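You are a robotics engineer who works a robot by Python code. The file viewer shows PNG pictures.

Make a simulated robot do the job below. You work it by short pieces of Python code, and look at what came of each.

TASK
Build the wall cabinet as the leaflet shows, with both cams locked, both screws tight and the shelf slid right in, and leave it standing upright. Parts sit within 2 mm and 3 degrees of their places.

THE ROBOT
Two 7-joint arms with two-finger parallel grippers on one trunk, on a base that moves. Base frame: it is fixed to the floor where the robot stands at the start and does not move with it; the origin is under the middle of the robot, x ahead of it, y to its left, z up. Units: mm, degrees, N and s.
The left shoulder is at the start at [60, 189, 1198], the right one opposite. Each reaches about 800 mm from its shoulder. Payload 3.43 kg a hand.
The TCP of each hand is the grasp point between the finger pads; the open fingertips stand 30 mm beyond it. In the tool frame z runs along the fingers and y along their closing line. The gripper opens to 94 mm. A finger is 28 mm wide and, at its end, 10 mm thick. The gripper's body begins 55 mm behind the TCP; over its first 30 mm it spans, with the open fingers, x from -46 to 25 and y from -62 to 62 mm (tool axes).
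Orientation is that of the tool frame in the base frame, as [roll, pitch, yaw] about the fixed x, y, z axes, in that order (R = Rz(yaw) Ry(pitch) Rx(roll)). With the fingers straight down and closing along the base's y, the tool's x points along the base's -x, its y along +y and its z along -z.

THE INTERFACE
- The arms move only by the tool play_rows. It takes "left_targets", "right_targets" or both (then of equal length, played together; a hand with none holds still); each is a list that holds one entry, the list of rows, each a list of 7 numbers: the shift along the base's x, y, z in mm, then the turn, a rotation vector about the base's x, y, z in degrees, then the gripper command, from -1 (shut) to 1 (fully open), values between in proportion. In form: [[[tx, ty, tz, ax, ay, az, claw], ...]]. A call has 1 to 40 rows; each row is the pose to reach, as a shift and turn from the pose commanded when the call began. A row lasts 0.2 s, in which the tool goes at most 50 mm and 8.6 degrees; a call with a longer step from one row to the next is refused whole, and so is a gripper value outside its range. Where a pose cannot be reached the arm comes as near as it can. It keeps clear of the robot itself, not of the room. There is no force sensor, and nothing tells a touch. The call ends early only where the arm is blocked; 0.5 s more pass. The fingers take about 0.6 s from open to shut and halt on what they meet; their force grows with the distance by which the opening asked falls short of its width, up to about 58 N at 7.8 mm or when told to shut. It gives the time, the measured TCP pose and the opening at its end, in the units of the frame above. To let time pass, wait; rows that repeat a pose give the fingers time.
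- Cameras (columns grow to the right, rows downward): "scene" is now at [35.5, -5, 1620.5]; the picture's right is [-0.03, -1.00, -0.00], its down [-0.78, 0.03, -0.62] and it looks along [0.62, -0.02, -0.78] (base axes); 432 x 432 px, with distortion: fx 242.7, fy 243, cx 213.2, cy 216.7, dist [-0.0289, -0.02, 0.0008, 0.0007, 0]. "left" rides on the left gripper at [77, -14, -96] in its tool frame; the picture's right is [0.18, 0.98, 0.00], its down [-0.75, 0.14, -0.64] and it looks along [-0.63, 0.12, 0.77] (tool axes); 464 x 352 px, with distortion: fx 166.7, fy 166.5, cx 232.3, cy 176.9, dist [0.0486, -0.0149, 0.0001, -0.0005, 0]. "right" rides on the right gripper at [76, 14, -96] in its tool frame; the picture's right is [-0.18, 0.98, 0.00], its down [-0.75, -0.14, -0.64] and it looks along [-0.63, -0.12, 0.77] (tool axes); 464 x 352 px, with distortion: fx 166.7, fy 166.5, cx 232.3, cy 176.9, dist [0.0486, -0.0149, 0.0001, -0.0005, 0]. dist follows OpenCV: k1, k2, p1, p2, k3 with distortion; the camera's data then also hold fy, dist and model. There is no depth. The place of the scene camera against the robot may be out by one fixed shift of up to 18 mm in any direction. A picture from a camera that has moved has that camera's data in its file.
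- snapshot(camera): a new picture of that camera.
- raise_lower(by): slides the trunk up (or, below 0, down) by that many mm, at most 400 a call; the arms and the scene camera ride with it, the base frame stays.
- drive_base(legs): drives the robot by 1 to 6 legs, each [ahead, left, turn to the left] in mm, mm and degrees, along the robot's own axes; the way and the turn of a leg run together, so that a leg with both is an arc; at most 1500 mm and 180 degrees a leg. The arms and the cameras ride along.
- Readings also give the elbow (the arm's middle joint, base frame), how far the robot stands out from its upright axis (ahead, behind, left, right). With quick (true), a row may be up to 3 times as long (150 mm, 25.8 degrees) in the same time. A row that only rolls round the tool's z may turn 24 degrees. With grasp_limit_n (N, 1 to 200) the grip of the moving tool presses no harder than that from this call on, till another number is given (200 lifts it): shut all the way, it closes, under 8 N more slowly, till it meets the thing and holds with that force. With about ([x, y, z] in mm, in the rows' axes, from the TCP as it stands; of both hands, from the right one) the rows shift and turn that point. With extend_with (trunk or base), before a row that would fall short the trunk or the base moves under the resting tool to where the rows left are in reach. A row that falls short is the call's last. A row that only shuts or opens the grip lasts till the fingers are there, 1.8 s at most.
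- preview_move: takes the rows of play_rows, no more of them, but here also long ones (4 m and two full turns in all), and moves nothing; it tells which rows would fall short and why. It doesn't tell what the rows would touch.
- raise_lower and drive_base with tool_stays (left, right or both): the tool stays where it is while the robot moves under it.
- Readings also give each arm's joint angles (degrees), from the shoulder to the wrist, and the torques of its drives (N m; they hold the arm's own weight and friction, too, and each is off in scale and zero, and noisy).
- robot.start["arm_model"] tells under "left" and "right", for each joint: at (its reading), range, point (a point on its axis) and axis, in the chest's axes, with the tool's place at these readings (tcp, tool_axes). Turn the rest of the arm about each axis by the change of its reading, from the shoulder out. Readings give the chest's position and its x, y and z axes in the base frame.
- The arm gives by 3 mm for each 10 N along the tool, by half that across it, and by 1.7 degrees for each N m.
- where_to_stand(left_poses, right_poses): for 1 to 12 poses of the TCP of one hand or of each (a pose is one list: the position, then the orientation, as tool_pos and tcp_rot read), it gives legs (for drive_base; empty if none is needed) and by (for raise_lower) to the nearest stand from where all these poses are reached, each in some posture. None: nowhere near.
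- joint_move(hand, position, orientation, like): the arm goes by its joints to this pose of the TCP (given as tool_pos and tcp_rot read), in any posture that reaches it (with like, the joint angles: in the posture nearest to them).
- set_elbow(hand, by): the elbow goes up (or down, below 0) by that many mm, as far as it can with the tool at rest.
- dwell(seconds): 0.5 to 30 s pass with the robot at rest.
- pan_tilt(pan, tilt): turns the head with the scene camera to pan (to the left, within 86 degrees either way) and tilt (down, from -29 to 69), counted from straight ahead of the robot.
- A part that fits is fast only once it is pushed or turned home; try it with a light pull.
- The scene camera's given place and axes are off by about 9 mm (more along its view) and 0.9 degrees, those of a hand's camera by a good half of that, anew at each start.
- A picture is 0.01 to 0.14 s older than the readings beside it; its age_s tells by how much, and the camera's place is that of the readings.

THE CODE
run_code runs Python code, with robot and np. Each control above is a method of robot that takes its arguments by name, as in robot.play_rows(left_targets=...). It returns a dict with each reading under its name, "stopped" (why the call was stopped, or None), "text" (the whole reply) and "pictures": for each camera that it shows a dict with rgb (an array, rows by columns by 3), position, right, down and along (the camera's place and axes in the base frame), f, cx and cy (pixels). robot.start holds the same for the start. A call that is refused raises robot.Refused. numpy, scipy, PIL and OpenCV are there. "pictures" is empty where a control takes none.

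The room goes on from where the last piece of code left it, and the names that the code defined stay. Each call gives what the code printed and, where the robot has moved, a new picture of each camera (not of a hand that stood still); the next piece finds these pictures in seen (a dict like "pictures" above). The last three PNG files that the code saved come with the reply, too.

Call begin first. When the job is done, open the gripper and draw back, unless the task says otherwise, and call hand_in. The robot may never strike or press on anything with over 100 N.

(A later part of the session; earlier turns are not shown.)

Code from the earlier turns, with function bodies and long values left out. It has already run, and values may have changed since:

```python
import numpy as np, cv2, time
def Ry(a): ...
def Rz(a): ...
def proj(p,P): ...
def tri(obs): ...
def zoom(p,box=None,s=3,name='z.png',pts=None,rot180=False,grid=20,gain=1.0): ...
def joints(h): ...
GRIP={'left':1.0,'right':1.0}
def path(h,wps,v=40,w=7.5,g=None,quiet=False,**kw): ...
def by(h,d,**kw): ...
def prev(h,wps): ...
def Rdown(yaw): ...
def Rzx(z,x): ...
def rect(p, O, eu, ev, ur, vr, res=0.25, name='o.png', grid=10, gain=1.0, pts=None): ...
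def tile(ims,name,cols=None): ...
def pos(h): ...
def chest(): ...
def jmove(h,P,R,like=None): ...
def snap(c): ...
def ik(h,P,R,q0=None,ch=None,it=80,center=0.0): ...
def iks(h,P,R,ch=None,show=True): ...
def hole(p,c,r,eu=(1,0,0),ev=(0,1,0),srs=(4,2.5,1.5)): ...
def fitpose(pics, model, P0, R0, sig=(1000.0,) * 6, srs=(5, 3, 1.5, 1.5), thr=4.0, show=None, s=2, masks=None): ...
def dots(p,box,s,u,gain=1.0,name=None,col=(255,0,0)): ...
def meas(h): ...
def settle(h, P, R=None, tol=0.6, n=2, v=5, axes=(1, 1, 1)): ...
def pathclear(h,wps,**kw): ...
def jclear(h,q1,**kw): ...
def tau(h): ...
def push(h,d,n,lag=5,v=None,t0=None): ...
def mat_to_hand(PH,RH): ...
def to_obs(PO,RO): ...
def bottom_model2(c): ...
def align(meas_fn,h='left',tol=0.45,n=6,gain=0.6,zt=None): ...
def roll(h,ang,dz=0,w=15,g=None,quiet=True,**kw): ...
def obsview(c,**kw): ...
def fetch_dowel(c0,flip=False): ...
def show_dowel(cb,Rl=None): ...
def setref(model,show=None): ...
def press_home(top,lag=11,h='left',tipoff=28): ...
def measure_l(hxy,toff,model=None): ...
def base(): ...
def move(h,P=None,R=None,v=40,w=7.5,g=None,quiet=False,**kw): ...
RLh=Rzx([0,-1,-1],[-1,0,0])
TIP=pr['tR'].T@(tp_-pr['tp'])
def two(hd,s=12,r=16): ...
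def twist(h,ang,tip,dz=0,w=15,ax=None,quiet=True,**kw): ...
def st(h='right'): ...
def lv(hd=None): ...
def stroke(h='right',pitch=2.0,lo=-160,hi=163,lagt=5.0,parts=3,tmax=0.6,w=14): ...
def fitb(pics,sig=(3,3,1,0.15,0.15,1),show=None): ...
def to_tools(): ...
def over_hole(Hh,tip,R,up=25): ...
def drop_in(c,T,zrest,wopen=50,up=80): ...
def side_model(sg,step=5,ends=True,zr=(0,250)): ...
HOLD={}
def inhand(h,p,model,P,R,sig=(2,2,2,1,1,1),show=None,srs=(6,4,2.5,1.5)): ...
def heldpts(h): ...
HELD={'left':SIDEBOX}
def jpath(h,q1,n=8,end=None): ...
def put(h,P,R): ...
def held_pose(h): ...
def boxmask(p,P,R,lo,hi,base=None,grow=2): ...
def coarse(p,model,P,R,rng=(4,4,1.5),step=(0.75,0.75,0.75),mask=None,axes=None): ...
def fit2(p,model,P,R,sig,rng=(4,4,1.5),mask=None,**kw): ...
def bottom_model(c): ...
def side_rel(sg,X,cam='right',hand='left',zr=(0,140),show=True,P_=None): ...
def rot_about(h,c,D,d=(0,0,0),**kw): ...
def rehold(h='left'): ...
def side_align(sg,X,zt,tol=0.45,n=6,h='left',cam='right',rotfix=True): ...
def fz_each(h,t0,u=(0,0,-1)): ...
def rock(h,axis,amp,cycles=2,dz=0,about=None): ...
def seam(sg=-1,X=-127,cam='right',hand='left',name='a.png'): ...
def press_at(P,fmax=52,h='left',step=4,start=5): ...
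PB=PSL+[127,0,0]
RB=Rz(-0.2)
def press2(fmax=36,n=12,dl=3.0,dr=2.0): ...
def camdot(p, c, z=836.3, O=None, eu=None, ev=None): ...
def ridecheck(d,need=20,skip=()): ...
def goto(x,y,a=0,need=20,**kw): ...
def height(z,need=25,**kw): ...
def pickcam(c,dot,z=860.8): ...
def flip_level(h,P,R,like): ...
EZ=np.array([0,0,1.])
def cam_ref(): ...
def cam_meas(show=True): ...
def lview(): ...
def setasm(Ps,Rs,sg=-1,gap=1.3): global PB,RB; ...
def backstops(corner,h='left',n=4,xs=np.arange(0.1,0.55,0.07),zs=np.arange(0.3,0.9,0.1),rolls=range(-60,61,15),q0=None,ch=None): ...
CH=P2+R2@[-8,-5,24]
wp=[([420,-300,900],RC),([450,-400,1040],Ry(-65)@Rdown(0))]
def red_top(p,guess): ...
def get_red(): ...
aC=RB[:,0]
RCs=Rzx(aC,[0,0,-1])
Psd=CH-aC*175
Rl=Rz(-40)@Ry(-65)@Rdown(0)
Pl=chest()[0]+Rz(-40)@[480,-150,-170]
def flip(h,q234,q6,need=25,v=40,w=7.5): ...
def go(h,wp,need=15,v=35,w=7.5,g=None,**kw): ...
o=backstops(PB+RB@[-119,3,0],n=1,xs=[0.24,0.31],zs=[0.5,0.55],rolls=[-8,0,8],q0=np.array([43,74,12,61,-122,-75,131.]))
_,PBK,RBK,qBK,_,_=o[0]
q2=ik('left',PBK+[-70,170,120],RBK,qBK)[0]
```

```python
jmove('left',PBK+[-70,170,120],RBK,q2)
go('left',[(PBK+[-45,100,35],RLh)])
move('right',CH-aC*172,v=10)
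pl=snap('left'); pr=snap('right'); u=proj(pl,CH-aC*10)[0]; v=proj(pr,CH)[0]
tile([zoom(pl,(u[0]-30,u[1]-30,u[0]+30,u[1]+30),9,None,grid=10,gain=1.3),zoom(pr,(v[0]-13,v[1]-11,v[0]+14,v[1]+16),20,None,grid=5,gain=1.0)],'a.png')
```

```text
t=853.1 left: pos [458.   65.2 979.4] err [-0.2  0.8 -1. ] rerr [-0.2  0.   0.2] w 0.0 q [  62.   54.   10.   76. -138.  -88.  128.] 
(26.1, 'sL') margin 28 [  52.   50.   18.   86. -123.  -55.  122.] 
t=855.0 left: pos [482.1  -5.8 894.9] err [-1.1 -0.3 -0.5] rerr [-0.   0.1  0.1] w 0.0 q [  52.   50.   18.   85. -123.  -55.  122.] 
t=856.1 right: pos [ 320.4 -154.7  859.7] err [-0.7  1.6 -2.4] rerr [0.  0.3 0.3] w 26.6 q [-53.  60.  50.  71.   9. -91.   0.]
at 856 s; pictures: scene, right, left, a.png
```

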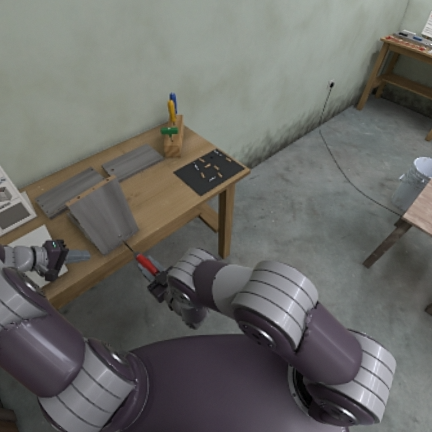

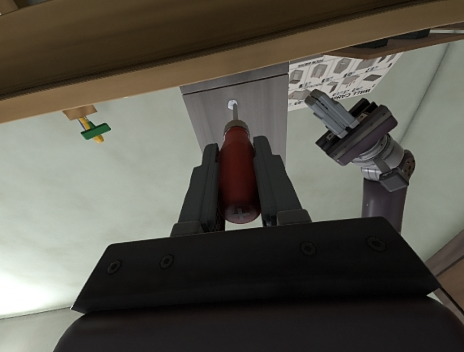

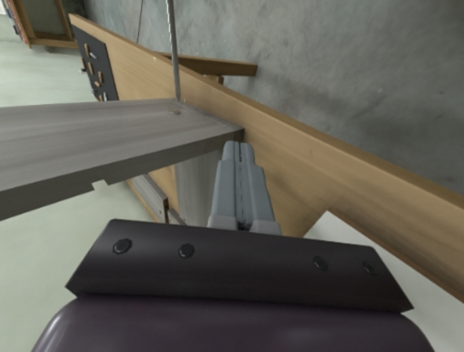

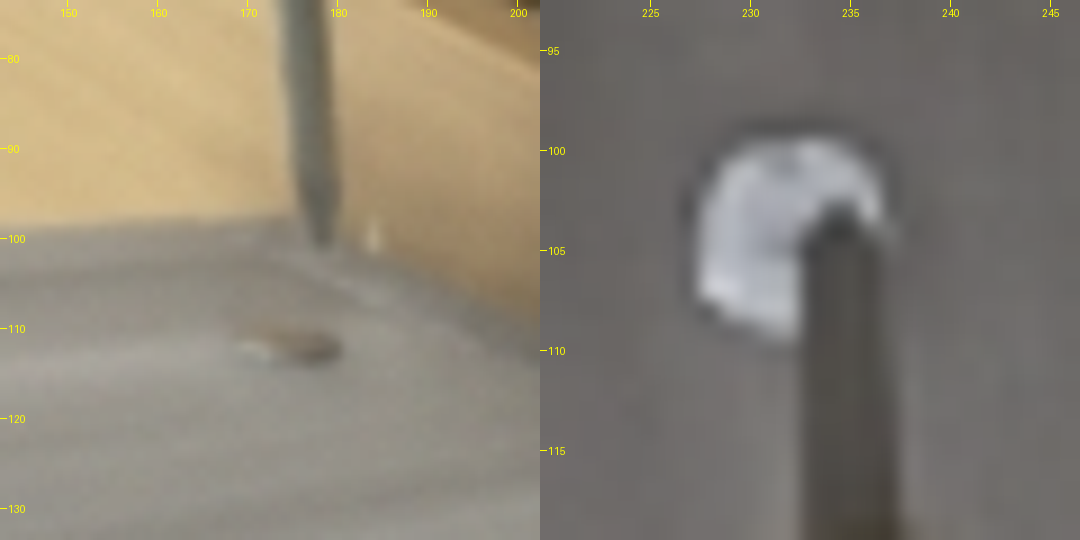

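```python
import glob
import os
fs=sorted(glob.glob('/workdir/runs/start0/lib*.py'))
print([(os.path.basename(f),os.path.getsize(f)) for f in fs])
```

```text
[('lib1.py', 4370), ('lib10.py', 1525), ('lib11.py', 1004), ('lib12.py', 1093), ('lib13.py', 2687), ('lib14.py', 1034), ('lib2.py', 3613), ('lib3.py', 3489), ('lib4.py', 4534), ('lib5.py', 1971), ('lib6.py', 2311), ('lib7.py', 5185), ('lib8.py', 1240), ('lib9.py', 4198)]
at 856 s; pictures: none, as the robot has not moved
```

```python
import inspect
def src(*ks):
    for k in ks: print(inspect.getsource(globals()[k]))
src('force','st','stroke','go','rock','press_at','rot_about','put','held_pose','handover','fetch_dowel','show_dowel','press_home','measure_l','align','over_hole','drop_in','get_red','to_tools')
```

```text
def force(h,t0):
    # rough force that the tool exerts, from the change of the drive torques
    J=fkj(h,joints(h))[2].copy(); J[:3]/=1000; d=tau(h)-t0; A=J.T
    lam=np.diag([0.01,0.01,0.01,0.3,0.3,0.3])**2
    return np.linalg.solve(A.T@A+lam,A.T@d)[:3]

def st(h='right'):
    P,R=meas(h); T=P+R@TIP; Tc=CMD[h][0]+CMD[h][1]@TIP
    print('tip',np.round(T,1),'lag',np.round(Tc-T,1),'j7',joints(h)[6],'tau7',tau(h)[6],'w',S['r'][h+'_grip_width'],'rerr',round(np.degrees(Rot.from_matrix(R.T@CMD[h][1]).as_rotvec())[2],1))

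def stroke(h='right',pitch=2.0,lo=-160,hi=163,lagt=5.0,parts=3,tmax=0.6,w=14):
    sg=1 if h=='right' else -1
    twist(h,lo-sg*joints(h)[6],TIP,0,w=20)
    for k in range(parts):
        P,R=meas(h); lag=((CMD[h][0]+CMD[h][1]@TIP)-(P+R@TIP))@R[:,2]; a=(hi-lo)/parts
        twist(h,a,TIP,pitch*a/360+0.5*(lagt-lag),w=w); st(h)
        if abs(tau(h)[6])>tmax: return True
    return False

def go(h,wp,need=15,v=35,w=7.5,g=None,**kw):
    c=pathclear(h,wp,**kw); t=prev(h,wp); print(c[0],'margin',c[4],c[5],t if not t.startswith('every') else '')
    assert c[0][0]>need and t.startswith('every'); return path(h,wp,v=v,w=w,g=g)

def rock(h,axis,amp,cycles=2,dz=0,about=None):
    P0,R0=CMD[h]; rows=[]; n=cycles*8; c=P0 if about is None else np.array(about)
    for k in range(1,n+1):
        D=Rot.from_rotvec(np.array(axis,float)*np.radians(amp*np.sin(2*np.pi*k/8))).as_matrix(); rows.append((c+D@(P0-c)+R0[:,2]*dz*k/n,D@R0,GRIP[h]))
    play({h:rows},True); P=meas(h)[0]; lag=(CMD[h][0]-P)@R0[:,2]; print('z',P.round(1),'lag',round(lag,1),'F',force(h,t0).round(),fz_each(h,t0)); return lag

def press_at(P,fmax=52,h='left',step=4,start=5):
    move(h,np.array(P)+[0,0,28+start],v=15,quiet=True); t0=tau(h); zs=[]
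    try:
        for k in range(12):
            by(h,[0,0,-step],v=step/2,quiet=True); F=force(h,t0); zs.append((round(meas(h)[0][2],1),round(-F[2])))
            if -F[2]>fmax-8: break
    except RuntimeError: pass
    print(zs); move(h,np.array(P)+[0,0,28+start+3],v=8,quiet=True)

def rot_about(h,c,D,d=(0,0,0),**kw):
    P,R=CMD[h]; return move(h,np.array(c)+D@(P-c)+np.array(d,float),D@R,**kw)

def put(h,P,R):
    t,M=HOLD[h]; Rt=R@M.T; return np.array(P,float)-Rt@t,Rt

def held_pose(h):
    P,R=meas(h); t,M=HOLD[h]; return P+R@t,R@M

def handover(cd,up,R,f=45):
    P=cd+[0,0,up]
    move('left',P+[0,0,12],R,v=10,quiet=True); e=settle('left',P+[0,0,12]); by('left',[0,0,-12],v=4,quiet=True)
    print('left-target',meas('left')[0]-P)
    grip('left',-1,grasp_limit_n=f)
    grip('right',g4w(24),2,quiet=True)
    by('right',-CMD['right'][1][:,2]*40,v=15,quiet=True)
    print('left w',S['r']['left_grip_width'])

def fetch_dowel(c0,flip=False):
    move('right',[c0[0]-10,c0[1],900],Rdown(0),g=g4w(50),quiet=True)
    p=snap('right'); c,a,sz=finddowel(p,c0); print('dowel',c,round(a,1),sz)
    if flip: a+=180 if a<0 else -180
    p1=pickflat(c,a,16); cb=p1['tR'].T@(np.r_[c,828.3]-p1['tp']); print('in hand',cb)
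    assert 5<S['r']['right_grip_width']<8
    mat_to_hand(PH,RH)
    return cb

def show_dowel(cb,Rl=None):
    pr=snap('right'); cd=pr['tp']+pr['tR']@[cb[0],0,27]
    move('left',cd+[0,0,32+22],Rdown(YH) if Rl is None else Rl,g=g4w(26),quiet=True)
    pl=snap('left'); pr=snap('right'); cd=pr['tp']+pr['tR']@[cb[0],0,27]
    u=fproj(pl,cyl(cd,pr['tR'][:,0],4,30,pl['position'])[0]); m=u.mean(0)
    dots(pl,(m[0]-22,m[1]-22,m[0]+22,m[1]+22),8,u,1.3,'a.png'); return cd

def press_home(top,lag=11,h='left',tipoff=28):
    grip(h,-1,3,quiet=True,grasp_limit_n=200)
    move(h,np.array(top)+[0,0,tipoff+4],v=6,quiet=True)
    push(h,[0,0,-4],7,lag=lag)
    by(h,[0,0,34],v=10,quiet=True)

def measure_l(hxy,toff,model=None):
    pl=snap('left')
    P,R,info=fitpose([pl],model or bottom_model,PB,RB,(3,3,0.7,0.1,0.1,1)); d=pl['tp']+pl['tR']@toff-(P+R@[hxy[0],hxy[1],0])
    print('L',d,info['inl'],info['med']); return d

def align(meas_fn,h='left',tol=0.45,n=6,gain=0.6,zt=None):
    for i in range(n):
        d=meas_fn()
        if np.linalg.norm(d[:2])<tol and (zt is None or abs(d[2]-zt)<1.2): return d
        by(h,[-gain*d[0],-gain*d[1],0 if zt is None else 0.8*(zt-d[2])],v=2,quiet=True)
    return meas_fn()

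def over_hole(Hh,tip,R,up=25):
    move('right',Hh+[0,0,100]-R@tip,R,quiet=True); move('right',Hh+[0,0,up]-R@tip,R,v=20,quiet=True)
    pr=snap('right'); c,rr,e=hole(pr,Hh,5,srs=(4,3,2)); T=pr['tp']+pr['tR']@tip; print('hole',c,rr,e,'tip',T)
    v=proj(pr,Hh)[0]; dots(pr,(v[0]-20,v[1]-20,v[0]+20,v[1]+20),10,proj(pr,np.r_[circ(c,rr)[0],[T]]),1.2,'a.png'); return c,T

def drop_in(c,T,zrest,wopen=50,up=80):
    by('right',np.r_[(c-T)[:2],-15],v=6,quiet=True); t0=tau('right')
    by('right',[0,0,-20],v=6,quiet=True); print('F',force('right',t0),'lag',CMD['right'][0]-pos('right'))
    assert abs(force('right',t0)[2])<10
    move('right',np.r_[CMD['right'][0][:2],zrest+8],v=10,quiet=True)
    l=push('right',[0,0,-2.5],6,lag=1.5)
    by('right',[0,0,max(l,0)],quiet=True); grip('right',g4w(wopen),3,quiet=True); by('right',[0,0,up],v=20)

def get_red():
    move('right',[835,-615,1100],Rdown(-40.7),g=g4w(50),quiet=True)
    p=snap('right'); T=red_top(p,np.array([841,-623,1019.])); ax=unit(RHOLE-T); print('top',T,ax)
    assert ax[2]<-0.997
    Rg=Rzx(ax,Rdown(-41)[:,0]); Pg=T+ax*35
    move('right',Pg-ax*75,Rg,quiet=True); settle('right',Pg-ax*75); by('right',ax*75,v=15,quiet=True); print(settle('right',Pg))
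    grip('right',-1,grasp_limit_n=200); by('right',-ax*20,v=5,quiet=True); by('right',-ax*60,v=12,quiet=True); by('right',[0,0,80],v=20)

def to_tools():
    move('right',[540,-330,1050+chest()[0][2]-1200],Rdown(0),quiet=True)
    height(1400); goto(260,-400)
at 856 s; pictures: none, as the robot has not moved
```

```python
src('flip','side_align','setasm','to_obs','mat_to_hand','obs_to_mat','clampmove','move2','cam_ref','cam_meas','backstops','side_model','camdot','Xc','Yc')
tipP,e1=tri([(pl,(178.2,101.3)),(pr,(234.4,102.6))]); camP,e2=tri([(pl,(174.3,111.2)),(pr,(232.0,104.2))])
print(tipP,e1,camP,e2,'CH',CH); print('TIP new',pr['tR'].T@(tipP-pr['tp']),'old',TIP); print(RB.T@(camP-tipP)); print(RCs, RBK, PBK)
tile([zoom(pl,(140,70,220,140),8,None,gain=1.3),zoom(pr,(195,70,275,140),8,None,gain=1.3)],'a.png')
```

```text
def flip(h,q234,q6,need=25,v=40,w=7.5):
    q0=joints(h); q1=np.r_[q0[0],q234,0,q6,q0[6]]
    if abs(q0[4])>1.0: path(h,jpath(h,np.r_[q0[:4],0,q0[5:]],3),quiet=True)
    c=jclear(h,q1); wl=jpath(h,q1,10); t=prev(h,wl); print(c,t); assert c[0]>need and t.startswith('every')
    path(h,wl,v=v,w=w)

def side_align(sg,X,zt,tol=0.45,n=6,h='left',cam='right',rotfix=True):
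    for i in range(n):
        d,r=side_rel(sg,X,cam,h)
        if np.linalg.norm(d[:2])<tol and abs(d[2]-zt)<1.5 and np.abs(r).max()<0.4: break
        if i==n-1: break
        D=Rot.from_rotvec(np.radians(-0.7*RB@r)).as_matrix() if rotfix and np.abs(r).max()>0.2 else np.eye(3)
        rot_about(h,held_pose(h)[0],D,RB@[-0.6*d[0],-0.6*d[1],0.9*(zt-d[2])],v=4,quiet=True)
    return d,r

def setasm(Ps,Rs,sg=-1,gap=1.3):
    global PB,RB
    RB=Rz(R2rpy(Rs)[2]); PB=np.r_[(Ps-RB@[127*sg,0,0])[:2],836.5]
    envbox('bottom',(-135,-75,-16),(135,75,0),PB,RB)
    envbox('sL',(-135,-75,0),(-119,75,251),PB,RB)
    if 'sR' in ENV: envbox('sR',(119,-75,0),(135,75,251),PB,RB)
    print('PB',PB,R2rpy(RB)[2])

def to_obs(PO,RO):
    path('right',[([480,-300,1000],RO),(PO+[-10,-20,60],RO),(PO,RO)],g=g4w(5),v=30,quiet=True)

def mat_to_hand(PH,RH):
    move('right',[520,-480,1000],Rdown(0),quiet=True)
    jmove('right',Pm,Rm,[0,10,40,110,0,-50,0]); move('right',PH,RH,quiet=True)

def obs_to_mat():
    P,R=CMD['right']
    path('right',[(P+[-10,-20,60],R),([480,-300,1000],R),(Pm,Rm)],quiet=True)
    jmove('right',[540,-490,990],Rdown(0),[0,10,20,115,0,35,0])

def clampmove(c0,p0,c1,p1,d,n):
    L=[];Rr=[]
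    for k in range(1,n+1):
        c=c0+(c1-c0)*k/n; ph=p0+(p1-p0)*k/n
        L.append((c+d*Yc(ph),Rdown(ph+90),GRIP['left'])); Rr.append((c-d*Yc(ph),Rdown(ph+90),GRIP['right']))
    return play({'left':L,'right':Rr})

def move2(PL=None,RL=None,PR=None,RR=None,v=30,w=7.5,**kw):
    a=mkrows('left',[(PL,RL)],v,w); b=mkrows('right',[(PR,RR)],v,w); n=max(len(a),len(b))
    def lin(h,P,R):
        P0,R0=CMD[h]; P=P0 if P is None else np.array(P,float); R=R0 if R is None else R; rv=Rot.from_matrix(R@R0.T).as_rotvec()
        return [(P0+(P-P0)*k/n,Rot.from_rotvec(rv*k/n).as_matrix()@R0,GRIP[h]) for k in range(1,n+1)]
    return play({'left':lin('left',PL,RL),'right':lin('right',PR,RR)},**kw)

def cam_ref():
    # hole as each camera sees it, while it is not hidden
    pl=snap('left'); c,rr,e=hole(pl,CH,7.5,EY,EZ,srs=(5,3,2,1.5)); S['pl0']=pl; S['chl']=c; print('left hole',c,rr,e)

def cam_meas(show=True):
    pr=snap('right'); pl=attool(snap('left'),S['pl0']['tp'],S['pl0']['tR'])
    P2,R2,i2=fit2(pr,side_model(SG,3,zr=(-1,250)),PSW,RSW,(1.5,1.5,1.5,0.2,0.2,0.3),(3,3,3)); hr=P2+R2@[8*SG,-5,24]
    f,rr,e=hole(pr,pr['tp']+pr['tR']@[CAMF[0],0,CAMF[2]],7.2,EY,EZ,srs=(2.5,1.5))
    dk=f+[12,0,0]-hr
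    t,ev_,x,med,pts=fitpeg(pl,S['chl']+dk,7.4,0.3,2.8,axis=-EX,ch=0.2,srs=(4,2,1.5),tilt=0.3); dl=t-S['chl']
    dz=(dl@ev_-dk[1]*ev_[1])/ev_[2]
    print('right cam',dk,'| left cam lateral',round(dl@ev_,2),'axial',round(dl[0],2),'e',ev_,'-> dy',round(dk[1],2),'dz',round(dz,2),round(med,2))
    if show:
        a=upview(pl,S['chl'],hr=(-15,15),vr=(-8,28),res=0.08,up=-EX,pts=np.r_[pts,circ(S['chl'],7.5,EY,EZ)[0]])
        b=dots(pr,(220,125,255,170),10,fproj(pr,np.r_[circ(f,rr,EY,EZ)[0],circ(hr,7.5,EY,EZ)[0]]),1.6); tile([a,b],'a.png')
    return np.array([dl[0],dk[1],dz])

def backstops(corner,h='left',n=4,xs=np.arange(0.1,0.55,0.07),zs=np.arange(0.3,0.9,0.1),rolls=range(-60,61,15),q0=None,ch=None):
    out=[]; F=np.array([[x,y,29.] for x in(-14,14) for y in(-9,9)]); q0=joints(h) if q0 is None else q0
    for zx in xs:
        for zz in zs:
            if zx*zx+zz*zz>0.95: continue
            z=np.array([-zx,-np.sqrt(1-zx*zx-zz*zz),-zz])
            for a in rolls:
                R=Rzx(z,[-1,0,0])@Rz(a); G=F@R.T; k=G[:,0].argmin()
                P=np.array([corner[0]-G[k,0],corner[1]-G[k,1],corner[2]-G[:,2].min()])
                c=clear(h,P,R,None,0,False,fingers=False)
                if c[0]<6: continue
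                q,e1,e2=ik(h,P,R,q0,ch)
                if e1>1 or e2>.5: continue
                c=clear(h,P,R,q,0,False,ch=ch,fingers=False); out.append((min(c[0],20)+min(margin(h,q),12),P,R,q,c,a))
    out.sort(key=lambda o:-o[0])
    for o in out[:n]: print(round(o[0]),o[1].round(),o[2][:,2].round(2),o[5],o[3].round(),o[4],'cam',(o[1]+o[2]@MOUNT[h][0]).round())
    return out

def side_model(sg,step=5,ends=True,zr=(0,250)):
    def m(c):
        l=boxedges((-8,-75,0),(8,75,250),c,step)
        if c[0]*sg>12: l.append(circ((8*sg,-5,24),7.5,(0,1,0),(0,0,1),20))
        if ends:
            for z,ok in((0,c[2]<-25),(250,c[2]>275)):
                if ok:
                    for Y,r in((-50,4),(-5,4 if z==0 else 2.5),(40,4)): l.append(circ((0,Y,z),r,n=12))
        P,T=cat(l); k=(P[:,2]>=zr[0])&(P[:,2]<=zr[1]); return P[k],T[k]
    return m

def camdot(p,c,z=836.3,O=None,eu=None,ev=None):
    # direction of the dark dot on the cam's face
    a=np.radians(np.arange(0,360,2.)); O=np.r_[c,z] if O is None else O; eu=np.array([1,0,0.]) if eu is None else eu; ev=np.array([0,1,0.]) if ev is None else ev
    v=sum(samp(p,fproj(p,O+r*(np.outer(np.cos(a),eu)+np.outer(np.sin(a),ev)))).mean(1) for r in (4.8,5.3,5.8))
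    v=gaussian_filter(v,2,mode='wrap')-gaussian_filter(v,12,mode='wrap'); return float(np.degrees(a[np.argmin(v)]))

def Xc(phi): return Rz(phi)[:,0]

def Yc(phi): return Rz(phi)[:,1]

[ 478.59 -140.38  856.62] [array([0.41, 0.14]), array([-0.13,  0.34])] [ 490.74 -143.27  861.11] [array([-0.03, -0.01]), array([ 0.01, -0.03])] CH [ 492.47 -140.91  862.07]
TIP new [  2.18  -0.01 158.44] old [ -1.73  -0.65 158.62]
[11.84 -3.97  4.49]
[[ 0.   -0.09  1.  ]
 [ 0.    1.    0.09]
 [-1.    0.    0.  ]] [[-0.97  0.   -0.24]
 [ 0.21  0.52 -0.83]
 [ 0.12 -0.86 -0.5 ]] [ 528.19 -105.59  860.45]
at 856 s; pictures: a.png
```

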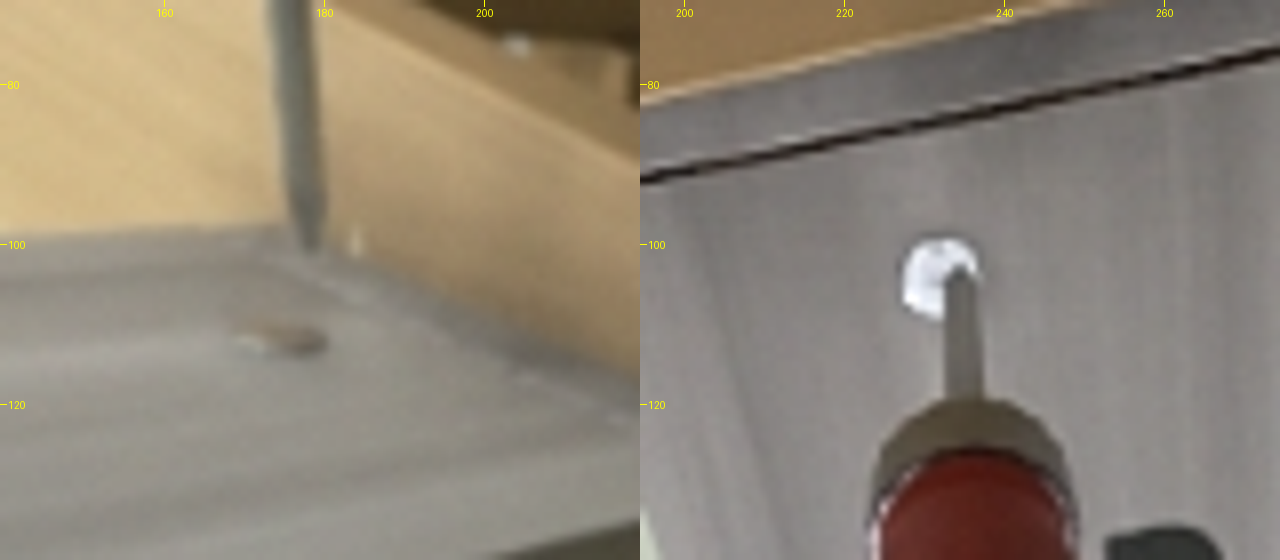

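```python
TIP=pr['tR'].T@(tipP-pr['tp']); CF=camP.copy()
by('right',RB@[7.5,-3.97,4.49],v=4,quiet=True)
pl=snap('left'); pr=snap('right'); T=pr['tp']+pr['tR']@TIP; print(RB.T@(CF-T))
tile([dots(pl,(150,85,200,135),12,proj(pl,[T,CF]),1.3),dots(pr,(210,80,260,130),12,proj(pr,[T,CF]),1.0)],'a.png')
```

```text
[ 3.93  0.98 -0.97]
at 857 s; pictures: scene, right, a.png
```

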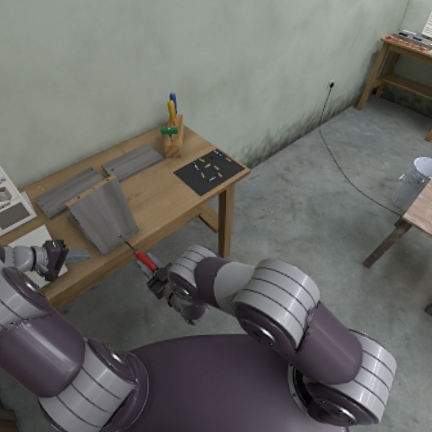

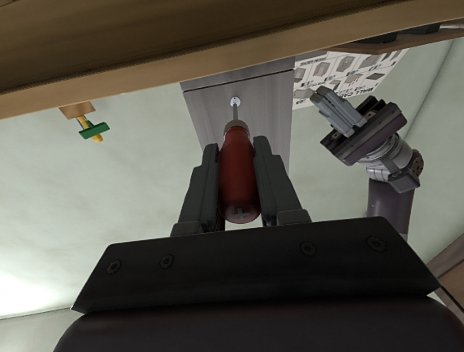

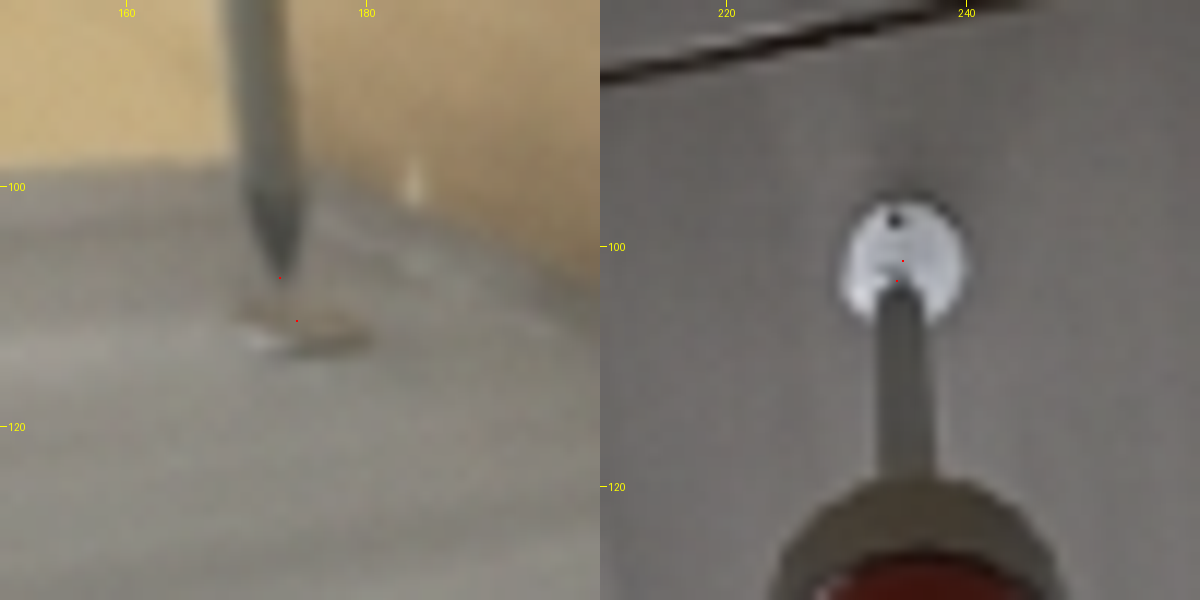

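```python
by('right',RB@[-3,0.6,-0.6],v=3,quiet=True)
print(GRIP, PB, pos('left'))
wp=[(PBK+[10,110,70],RBK),(PBK+[12,40,30],RBK),(PBK+[8,0,8],RBK)]
print(pathclear('left',wp)); print(pathclear('left',wp,fingers=False)); print(prev('left',wp))
F=np.array([[x,y,29.] for x in(-14,14) for y in(-9,9)]); print(((F@RBK.T+PBK)-PB)@RB)
```

```text
{'left': -1, 'right': -1} [ 626.43 -123.79  836.5 ] [482.23  -5.85 895.  ]
((6.6, 'bottom'), 'ikerr', 0.0, 'margin', 25, array([  41.,   80.,    5.,   53., -123.,  -79.,  139.]))
((13.2, 'sL'), 'ikerr', 0.0, 'margin', 25, array([  41.,   80.,    5.,   53., -123.,  -79.,  139.]))
every row is in reach
[[ -92.44   -5.18   15.43]
 [ -91.61    4.06    0.  ]
 [-119.      3.     18.89]
 [-118.17   12.23    3.46]]
at 858 s; pictures: scene, right
```

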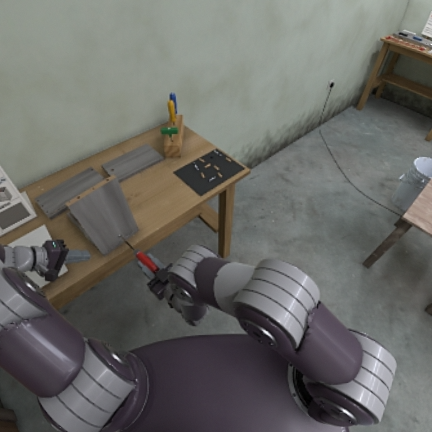

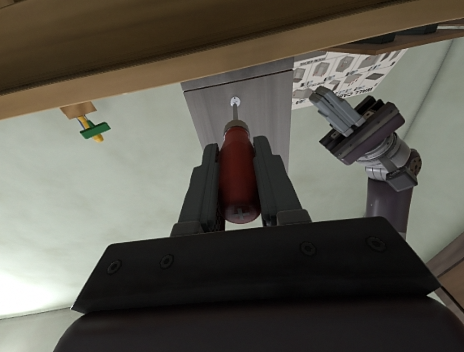

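```python
path('left',wp,v=25,quiet=True)
print(settle('left',PBK+[5,0,4]))
def camR(show=None):
    pr=snap('right'); c,rr,e=hole(pr,CF,7.3,RB[:,1],EZ,srs=(3,2,1.5)); T=pr['tp']+pr['tR']@TIP
    print('cam-CF',(RB.T@(c-CF)).round(2),round(rr,2),'cam-tip',(RB.T@(c-T)).round(2),'dot',camdot(pr,None,O=c,eu=RB[:,1],ev=EZ)); 
    if show: v=proj(pr,c)[0]; dots(pr,(v[0]-20,v[1]-20,v[0]+20,v[1]+20),12,proj(pr,[T,c]),1.0,show)
    return c,T,pr
c,T,pr=camR()
for k in range(3):
    by('left',[-1.5,0,0],v=1,quiet=True); print('L',(meas('left')[0]-PBK).round(1)); c,T,pr=camR('a.png')
```

```text
[ 1.17 -0.29 -0.47]
cam-CF [-0.   -0.84  1.6 ] 6.86 cam-tip [7.23 1.04 0.24] dot 266.0
L [ 4.2 -0.9  1.9]
cam-CF [-0.   -1.03  1.72] 6.95 cam-tip [7.18 0.86 0.36] dot 268.0
L [ 3.2 -0.8  2.2]
cam-CF [ 0.   -0.78  1.7 ] 6.95 cam-tip [7.23 0.92 0.34] dot 268.0
L [ 1.5 -0.4  2.5]
cam-CF [-0.   -1.08  1.96] 6.95 cam-tip [7.27 0.97 0.43] dot 268.0
at 863 s; pictures: scene, left, a.png
```

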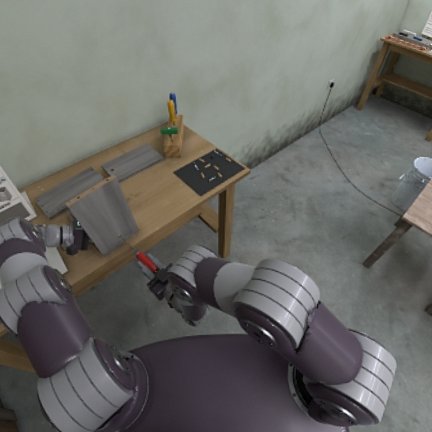

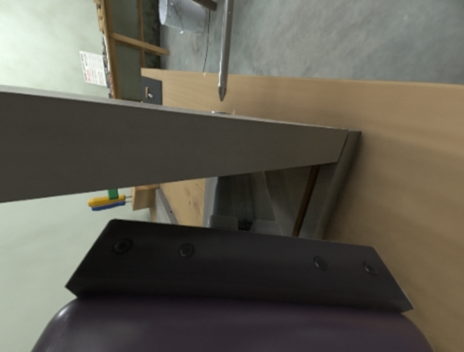

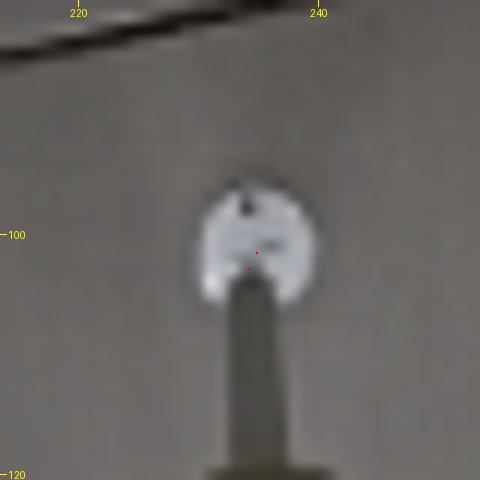

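```python
def lside():
    pl=snap('left'); P2,R2,i2=fitpose([pl],side_model(-1,3,zr=(1,250)),PB+RB@[-127,0,1.3],RB,(2,1,1,0.1,0.1,0.3),srs=(4,2.5,1.5))
    return pl,P2,i2
for k in range(3):
    pl,P2,i2=lside(); print('L',(pl['tp']-PBK).round(1),'side',(RB.T@(P2-PB)).round(2),i2['inl'],i2['n'],'hand-side',(RB.T@(pl['tp']-P2)).round(2)); c,T,pr=camR()
    by('left',[-1.3,0,0],v=1,quiet=True)
pl,P2,i2=lside(); print('L',(pl['tp']-PBK).round(1),'side',(RB.T@(P2-PB)).round(2),i2['inl'],i2['n'],'hand-side',(RB.T@(pl['tp']-P2)).round(2)); c,T,pr=camR()
tile([dots(pl,(195,80,255,130),10,proj(pl,[T,c]),1.3),zoom(pl,(200,110,380,250),4,None,gain=2.0)],'a.png')
```

```text
L [ 1.5 -0.4  2.5] side [-125.93   -1.95    1.17] 51 61 hand-side [31.2  28.36 25.24]
cam-CF [ 0.   -1.16  2.04] 7.03 cam-tip [7.27 0.89 0.51] dot 268.0
L [ 0.5 -1.5  3. ] side [-129.05    2.79    1.31] 8 18 hand-side [33.19 22.64 25.63]
cam-CF [ 0.   -0.72  1.59] 6.89 cam-tip [7.23 0.98 0.17] dot 268.0
L [-0.4 -1.4  2.1] side [-127.66   -0.57    1.39] 85 86 hand-side [30.92 26.17 24.67]
cam-CF [-0.   -1.08  1.84] 7.03 cam-tip [7.13 0.82 0.49] dot 268.0
L [-1.3 -1.6  1.8] side [-128.13    1.94    1.03] 55 68 hand-side [30.44 23.48 24.68]
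cam-CF [-0.   -0.85  1.87] 6.97 cam-tip [6.91 0.8  0.65] dot 270.0
at 865 s; pictures: scene, left, a.png
```

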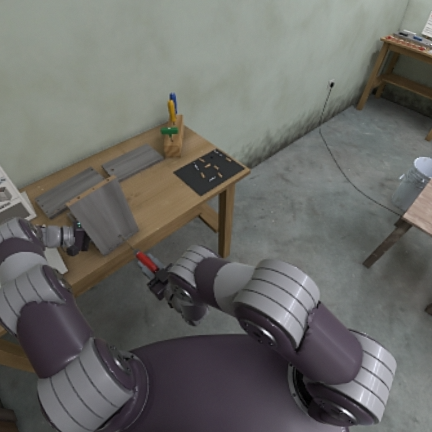

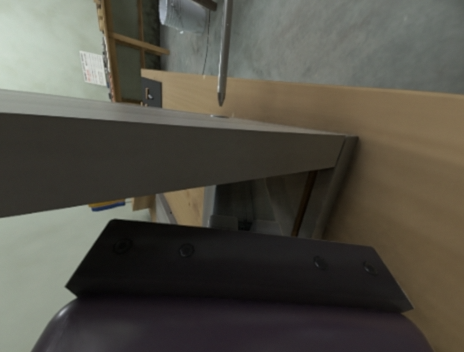

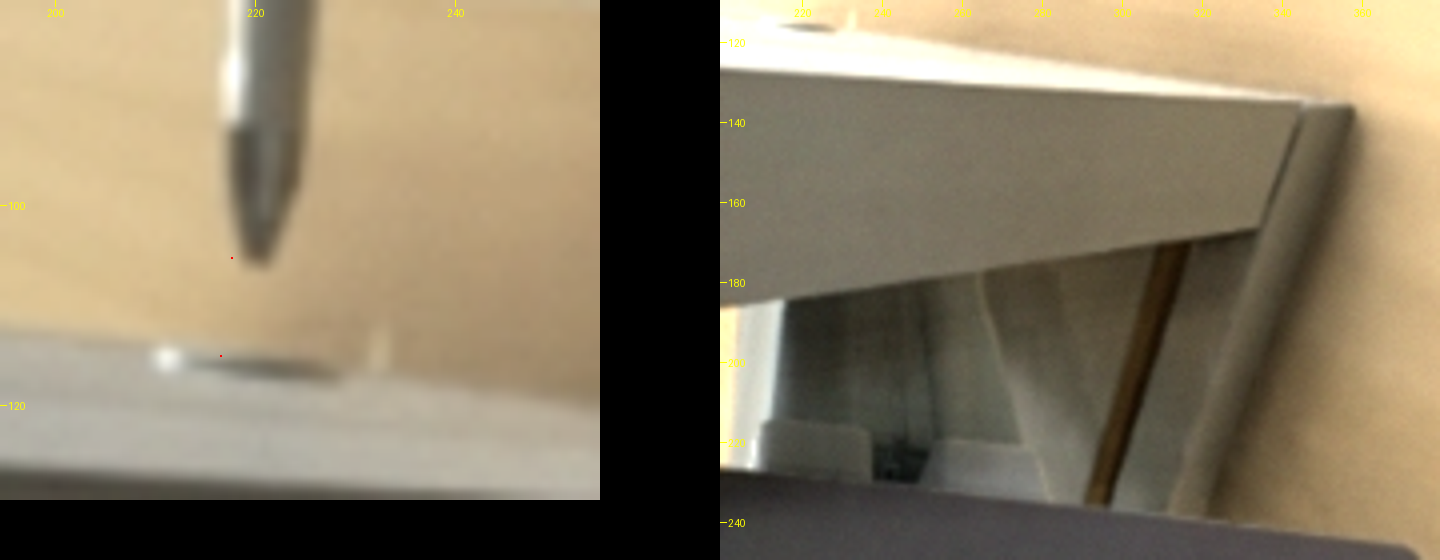

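```python
tL0=tau('left'); push('left',[0,0,-2],4,lag=5,t0=tL0)
by('right',RB@[4.5,0.7,0],v=2,quiet=True)
def both(name='a.png'):
    pl=snap('left'); c,T,pr=camR(); v=proj(pr,c)[0]
    tile([zoom(pl,(195,90,245,130),12,None,gain=1.2),dots(pr,(v[0]-20,v[1]-20,v[0]+20,v[1]+20),12,proj(pr,[T,c]),1.0)],name); return pl,pr
pl,pr=both()
```

```text
cmd 2.0 went 0.9 lag 0.1 pos [ 526.4 -105.2  861.4] F [-0. -2. -1.] w 0.0
cmd 4.0 went 1.0 lag 1.9 pos [ 526.4 -105.2  861.2] F [ 6.  0. -8.] w 0.0
cmd 6.0 went 1.0 lag 3.9 pos [ 526.2 -105.1  861.2] F [  4.   0. -12.] w 0.0
cmd 8.0 went 1.5 lag 5.4 pos [ 526.3 -105.   860.7] F [  7.   1. -18.] w 0.0
cam-CF [-0.   -0.68  1.19] 7.12 cam-tip [ 3.27 -0.91 -0.77] dot 272.0
at 869 s; pictures: scene, a.png
```

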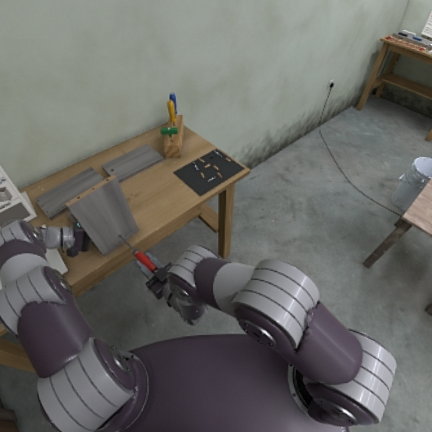

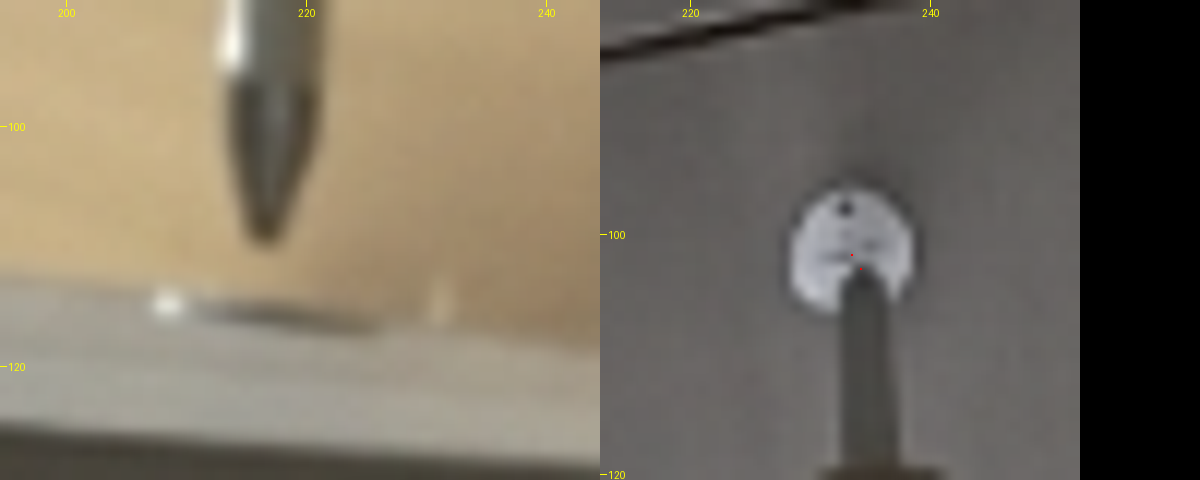

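```python
push('left',[0,0,-2],2,lag=9,t0=tL0)
by('right',RB@[1.5,-0.6,0],v=1,quiet=True); pl,pr=both('b.png')
t0=tau('right'); push('right',RB@[1.5,0,0],5,lag=2.5,t0=t0); pl,pr=both(); st()
```

```text
cmd 2.0 went 0.7 lag 7.0 pos [ 526.5 -106.2  860.3] F [  9.   2. -21.] w 0.0
cmd 4.0 went 0.9 lag 8.8 pos [ 526.5 -105.3  860.1] F [  7.   3. -25.] w 0.0
cam-CF [-0.   -0.23  0.93] 7.13 cam-tip [ 2.67 -0.05 -0.92] dot 268.0
cmd 1.5 went 1.5 lag 1.5 pos [ 331.9 -158.7  866.1] F [0. 2. 3.] w 26.6
cmd 3.0 went 4.7 lag -0.1 pos [ 335.  -158.2  865. ] F [2. 2. 2.] w 26.6
cmd 4.5 went 4.8 lag 1.2 pos [ 335.2 -158.4  865. ] F [1. 1. 9.] w 26.6
cmd 6.0 went 4.8 lag 2.7 pos [ 335.2 -157.9  865.3] F [2. 2. 9.] w 26.6
cam-CF [0.   0.14 1.32] 7.05 cam-tip [-2.16  0.03  0.62] dot 78.0
tip [ 492.9 -143.   861.8] lag [ 2.8 -0.9  2. ] j7 -0.2 tau7 0.04 w 26.6 rerr 0.1
at 874 s; pictures: scene, right, b.png, a.png
```

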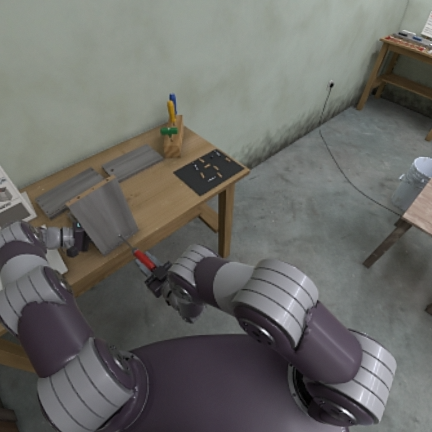

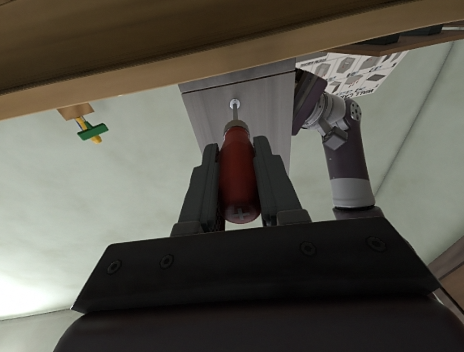

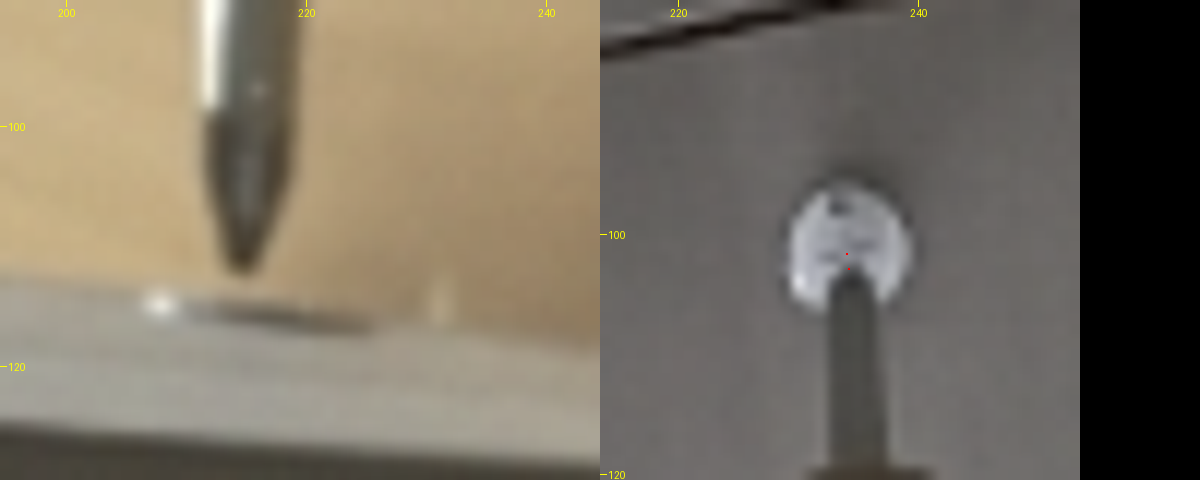

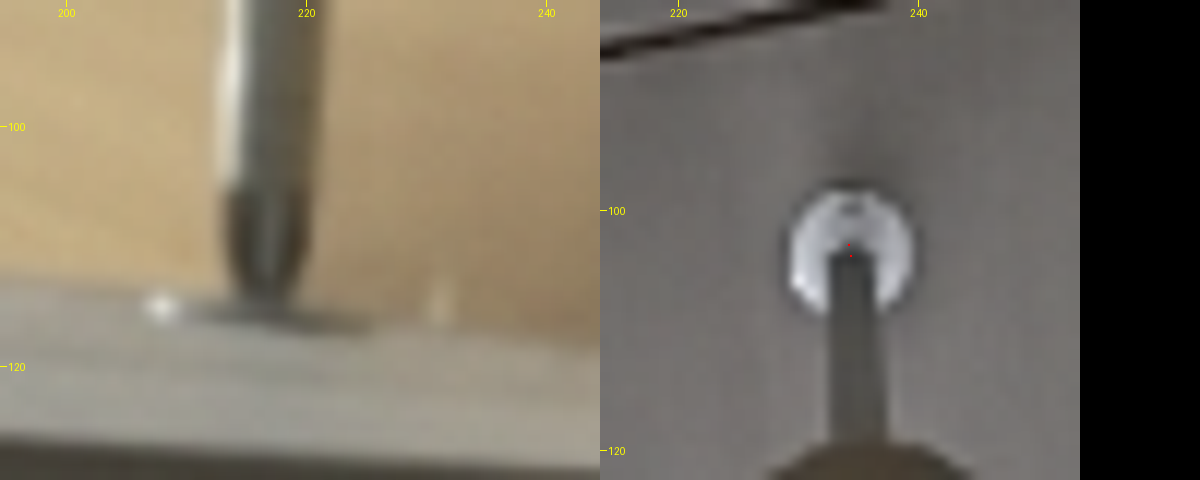

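```python
push('right',RB@[1.2,0,0],2,lag=4.5,t0=t0)
ims=[]
def camview():
    pr=snap('right'); T=pr['tp']+pr['tR']@TIP; c=T-RB[:,0]*2.5
    return rect(pr,c,-RB[:,1],EZ,(-14,14),(-14,14),0.1,None,0), pr
ims.append(camview()[0])
for k in range(3):
    twist('right',30,TIP,0,w=10); st(); ims.append(camview()[0])
pl=snap('left'); tile(ims+[zoom(pl,(195,95,245,130),6,None,gain=1.2)],'a.png')
```

```text
cmd 1.2 went 0.2 lag 3.7 pos [ 335.4 -157.8  865.3] F [5. 3. 7.] w 26.6
cmd 2.4 went 0.9 lag 4.2 pos [ 336.1 -158.4  863.7] F [5. 1. 9.] w 26.6
tip [ 494.1 -144.4  861.1] lag [4.  0.7 2.7] j7 29.5 tau7 0.11 w 26.6 rerr 0.2
tip [ 494.1 -143.4  860.9] lag [ 4.  -0.3  2.9] j7 59.4 tau7 0.07 w 26.6 rerr 0.3
tip [ 493.7 -143.2  860.9] lag [ 4.4 -0.5  2.9] j7 89.3 tau7 0.13 w 26.6 rerr 0.3
at 878 s; pictures: scene, right, a.png
```

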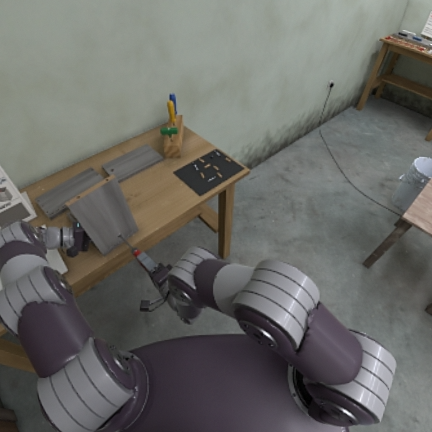

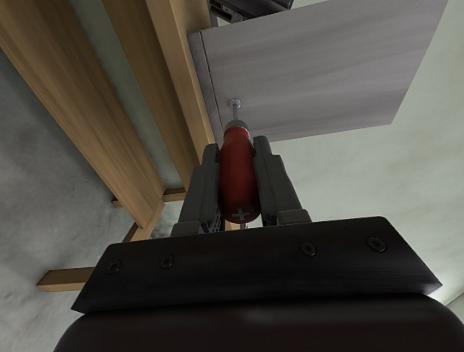

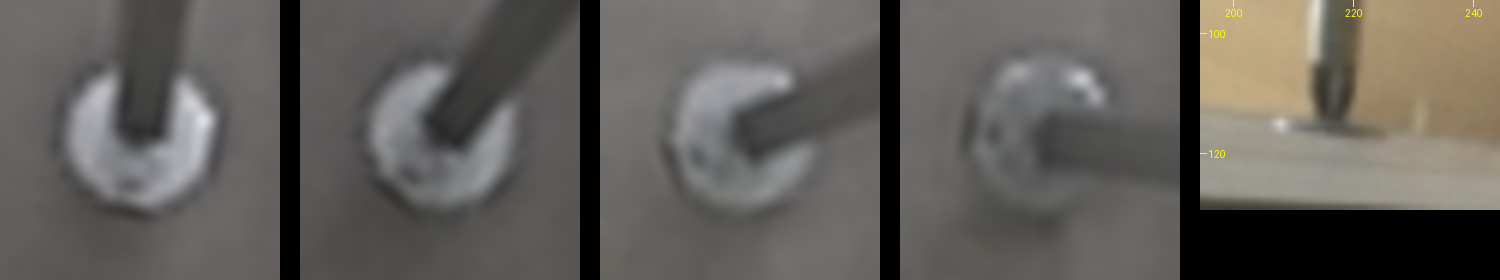

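```python
by('right',[0.5,0,-1.5],v=1,quiet=True)
ims=[];gs=[]
def gapview(): 
    pl=snap('left'); return zoom(pl,(315,125,365,175),6,None,gain=2.0,grid=0)
gs.append(gapview())
for k in range(3):
    twist('right',22,TIP,0,w=8); st(); ims.append(camview()[0]); gs.append(gapview())
    if abs(tau('right')[6])>0.9: break
pl=snap('left'); tile(ims+[zoom(pl,(195,95,245,130),6,None,gain=1.2)]+gs,'a.png',4)
```

```text
tip [ 493.7 -142.9  861.1] lag [ 4.9 -0.8  1.2] j7 111.1 tau7 0.35 w 26.6 rerr 0.5
tip [ 494.2 -142.1  860.8] lag [ 4.4 -1.6  1.5] j7 133.2 tau7 0.41 w 26.6 rerr 0.4
tip [ 493.5 -143.   859.8] lag [ 5.1 -0.7  2.5] j7 155.2 tau7 0.41 w 26.6 rerr 0.5
at 882 s; pictures: scene, right, a.png
```

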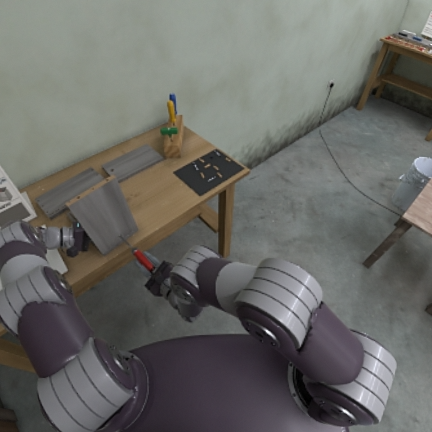

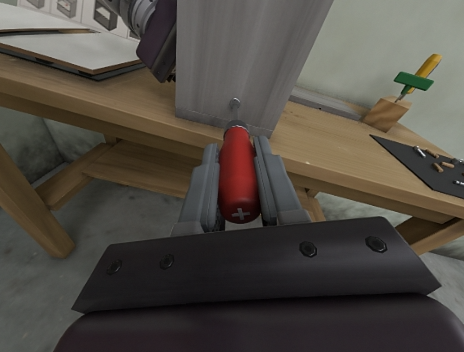

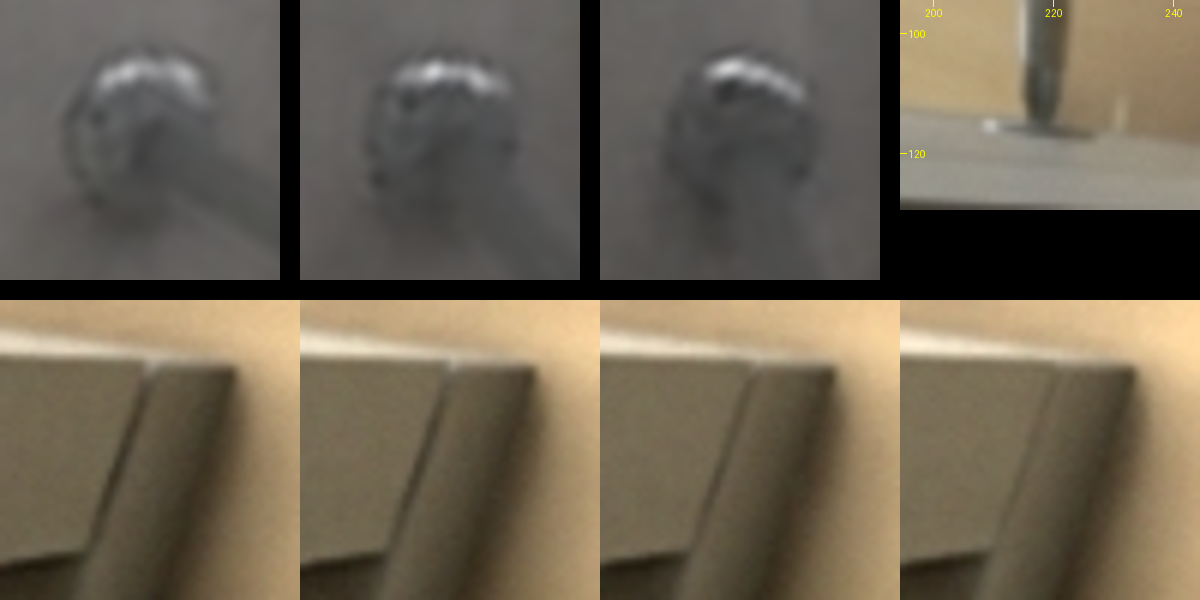

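```python
twist('right',-90,TIP,0,w=15); st(); ims=[camview()[0]]; gs=[gapview()]
by('right',RB@[1.2,0,-0.7],v=1,quiet=True)
for k in range(4):
    twist('right',10,TIP,0,w=5); st(); ims.append(camview()[0]); gs.append(gapview())
    if abs(tau('right')[6])>0.8: break
tile(ims+gs,'a.png',len(ims))
```

```text
tip [ 494.3 -143.7  860.6] lag [4.3 0.  1.7] j7 65.8 tau7 0.02 w 26.6 rerr -0.2
tip [ 494.3 -143.5  859.7] lag [ 5.4 -0.1  1.8] j7 74.9 tau7 0.37 w 26.6 rerr 0.5
tip [ 493.7 -143.1  859. ] lag [ 6.1 -0.5  2.5] j7 84.7 tau7 0.58 w 26.6 rerr 0.9
tip [ 494.9 -142.8  859.5] lag [ 4.9 -0.8  2.1] j7 94.9 tau7 0.34 w 26.6 rerr 0.6
tip [ 496.3 -144.6  859.9] lag [3.5 1.  1.7] j7 105.3 tau7 0.08 w 26.6 rerr 0.2
at 888 s; pictures: scene, right, a.png
```

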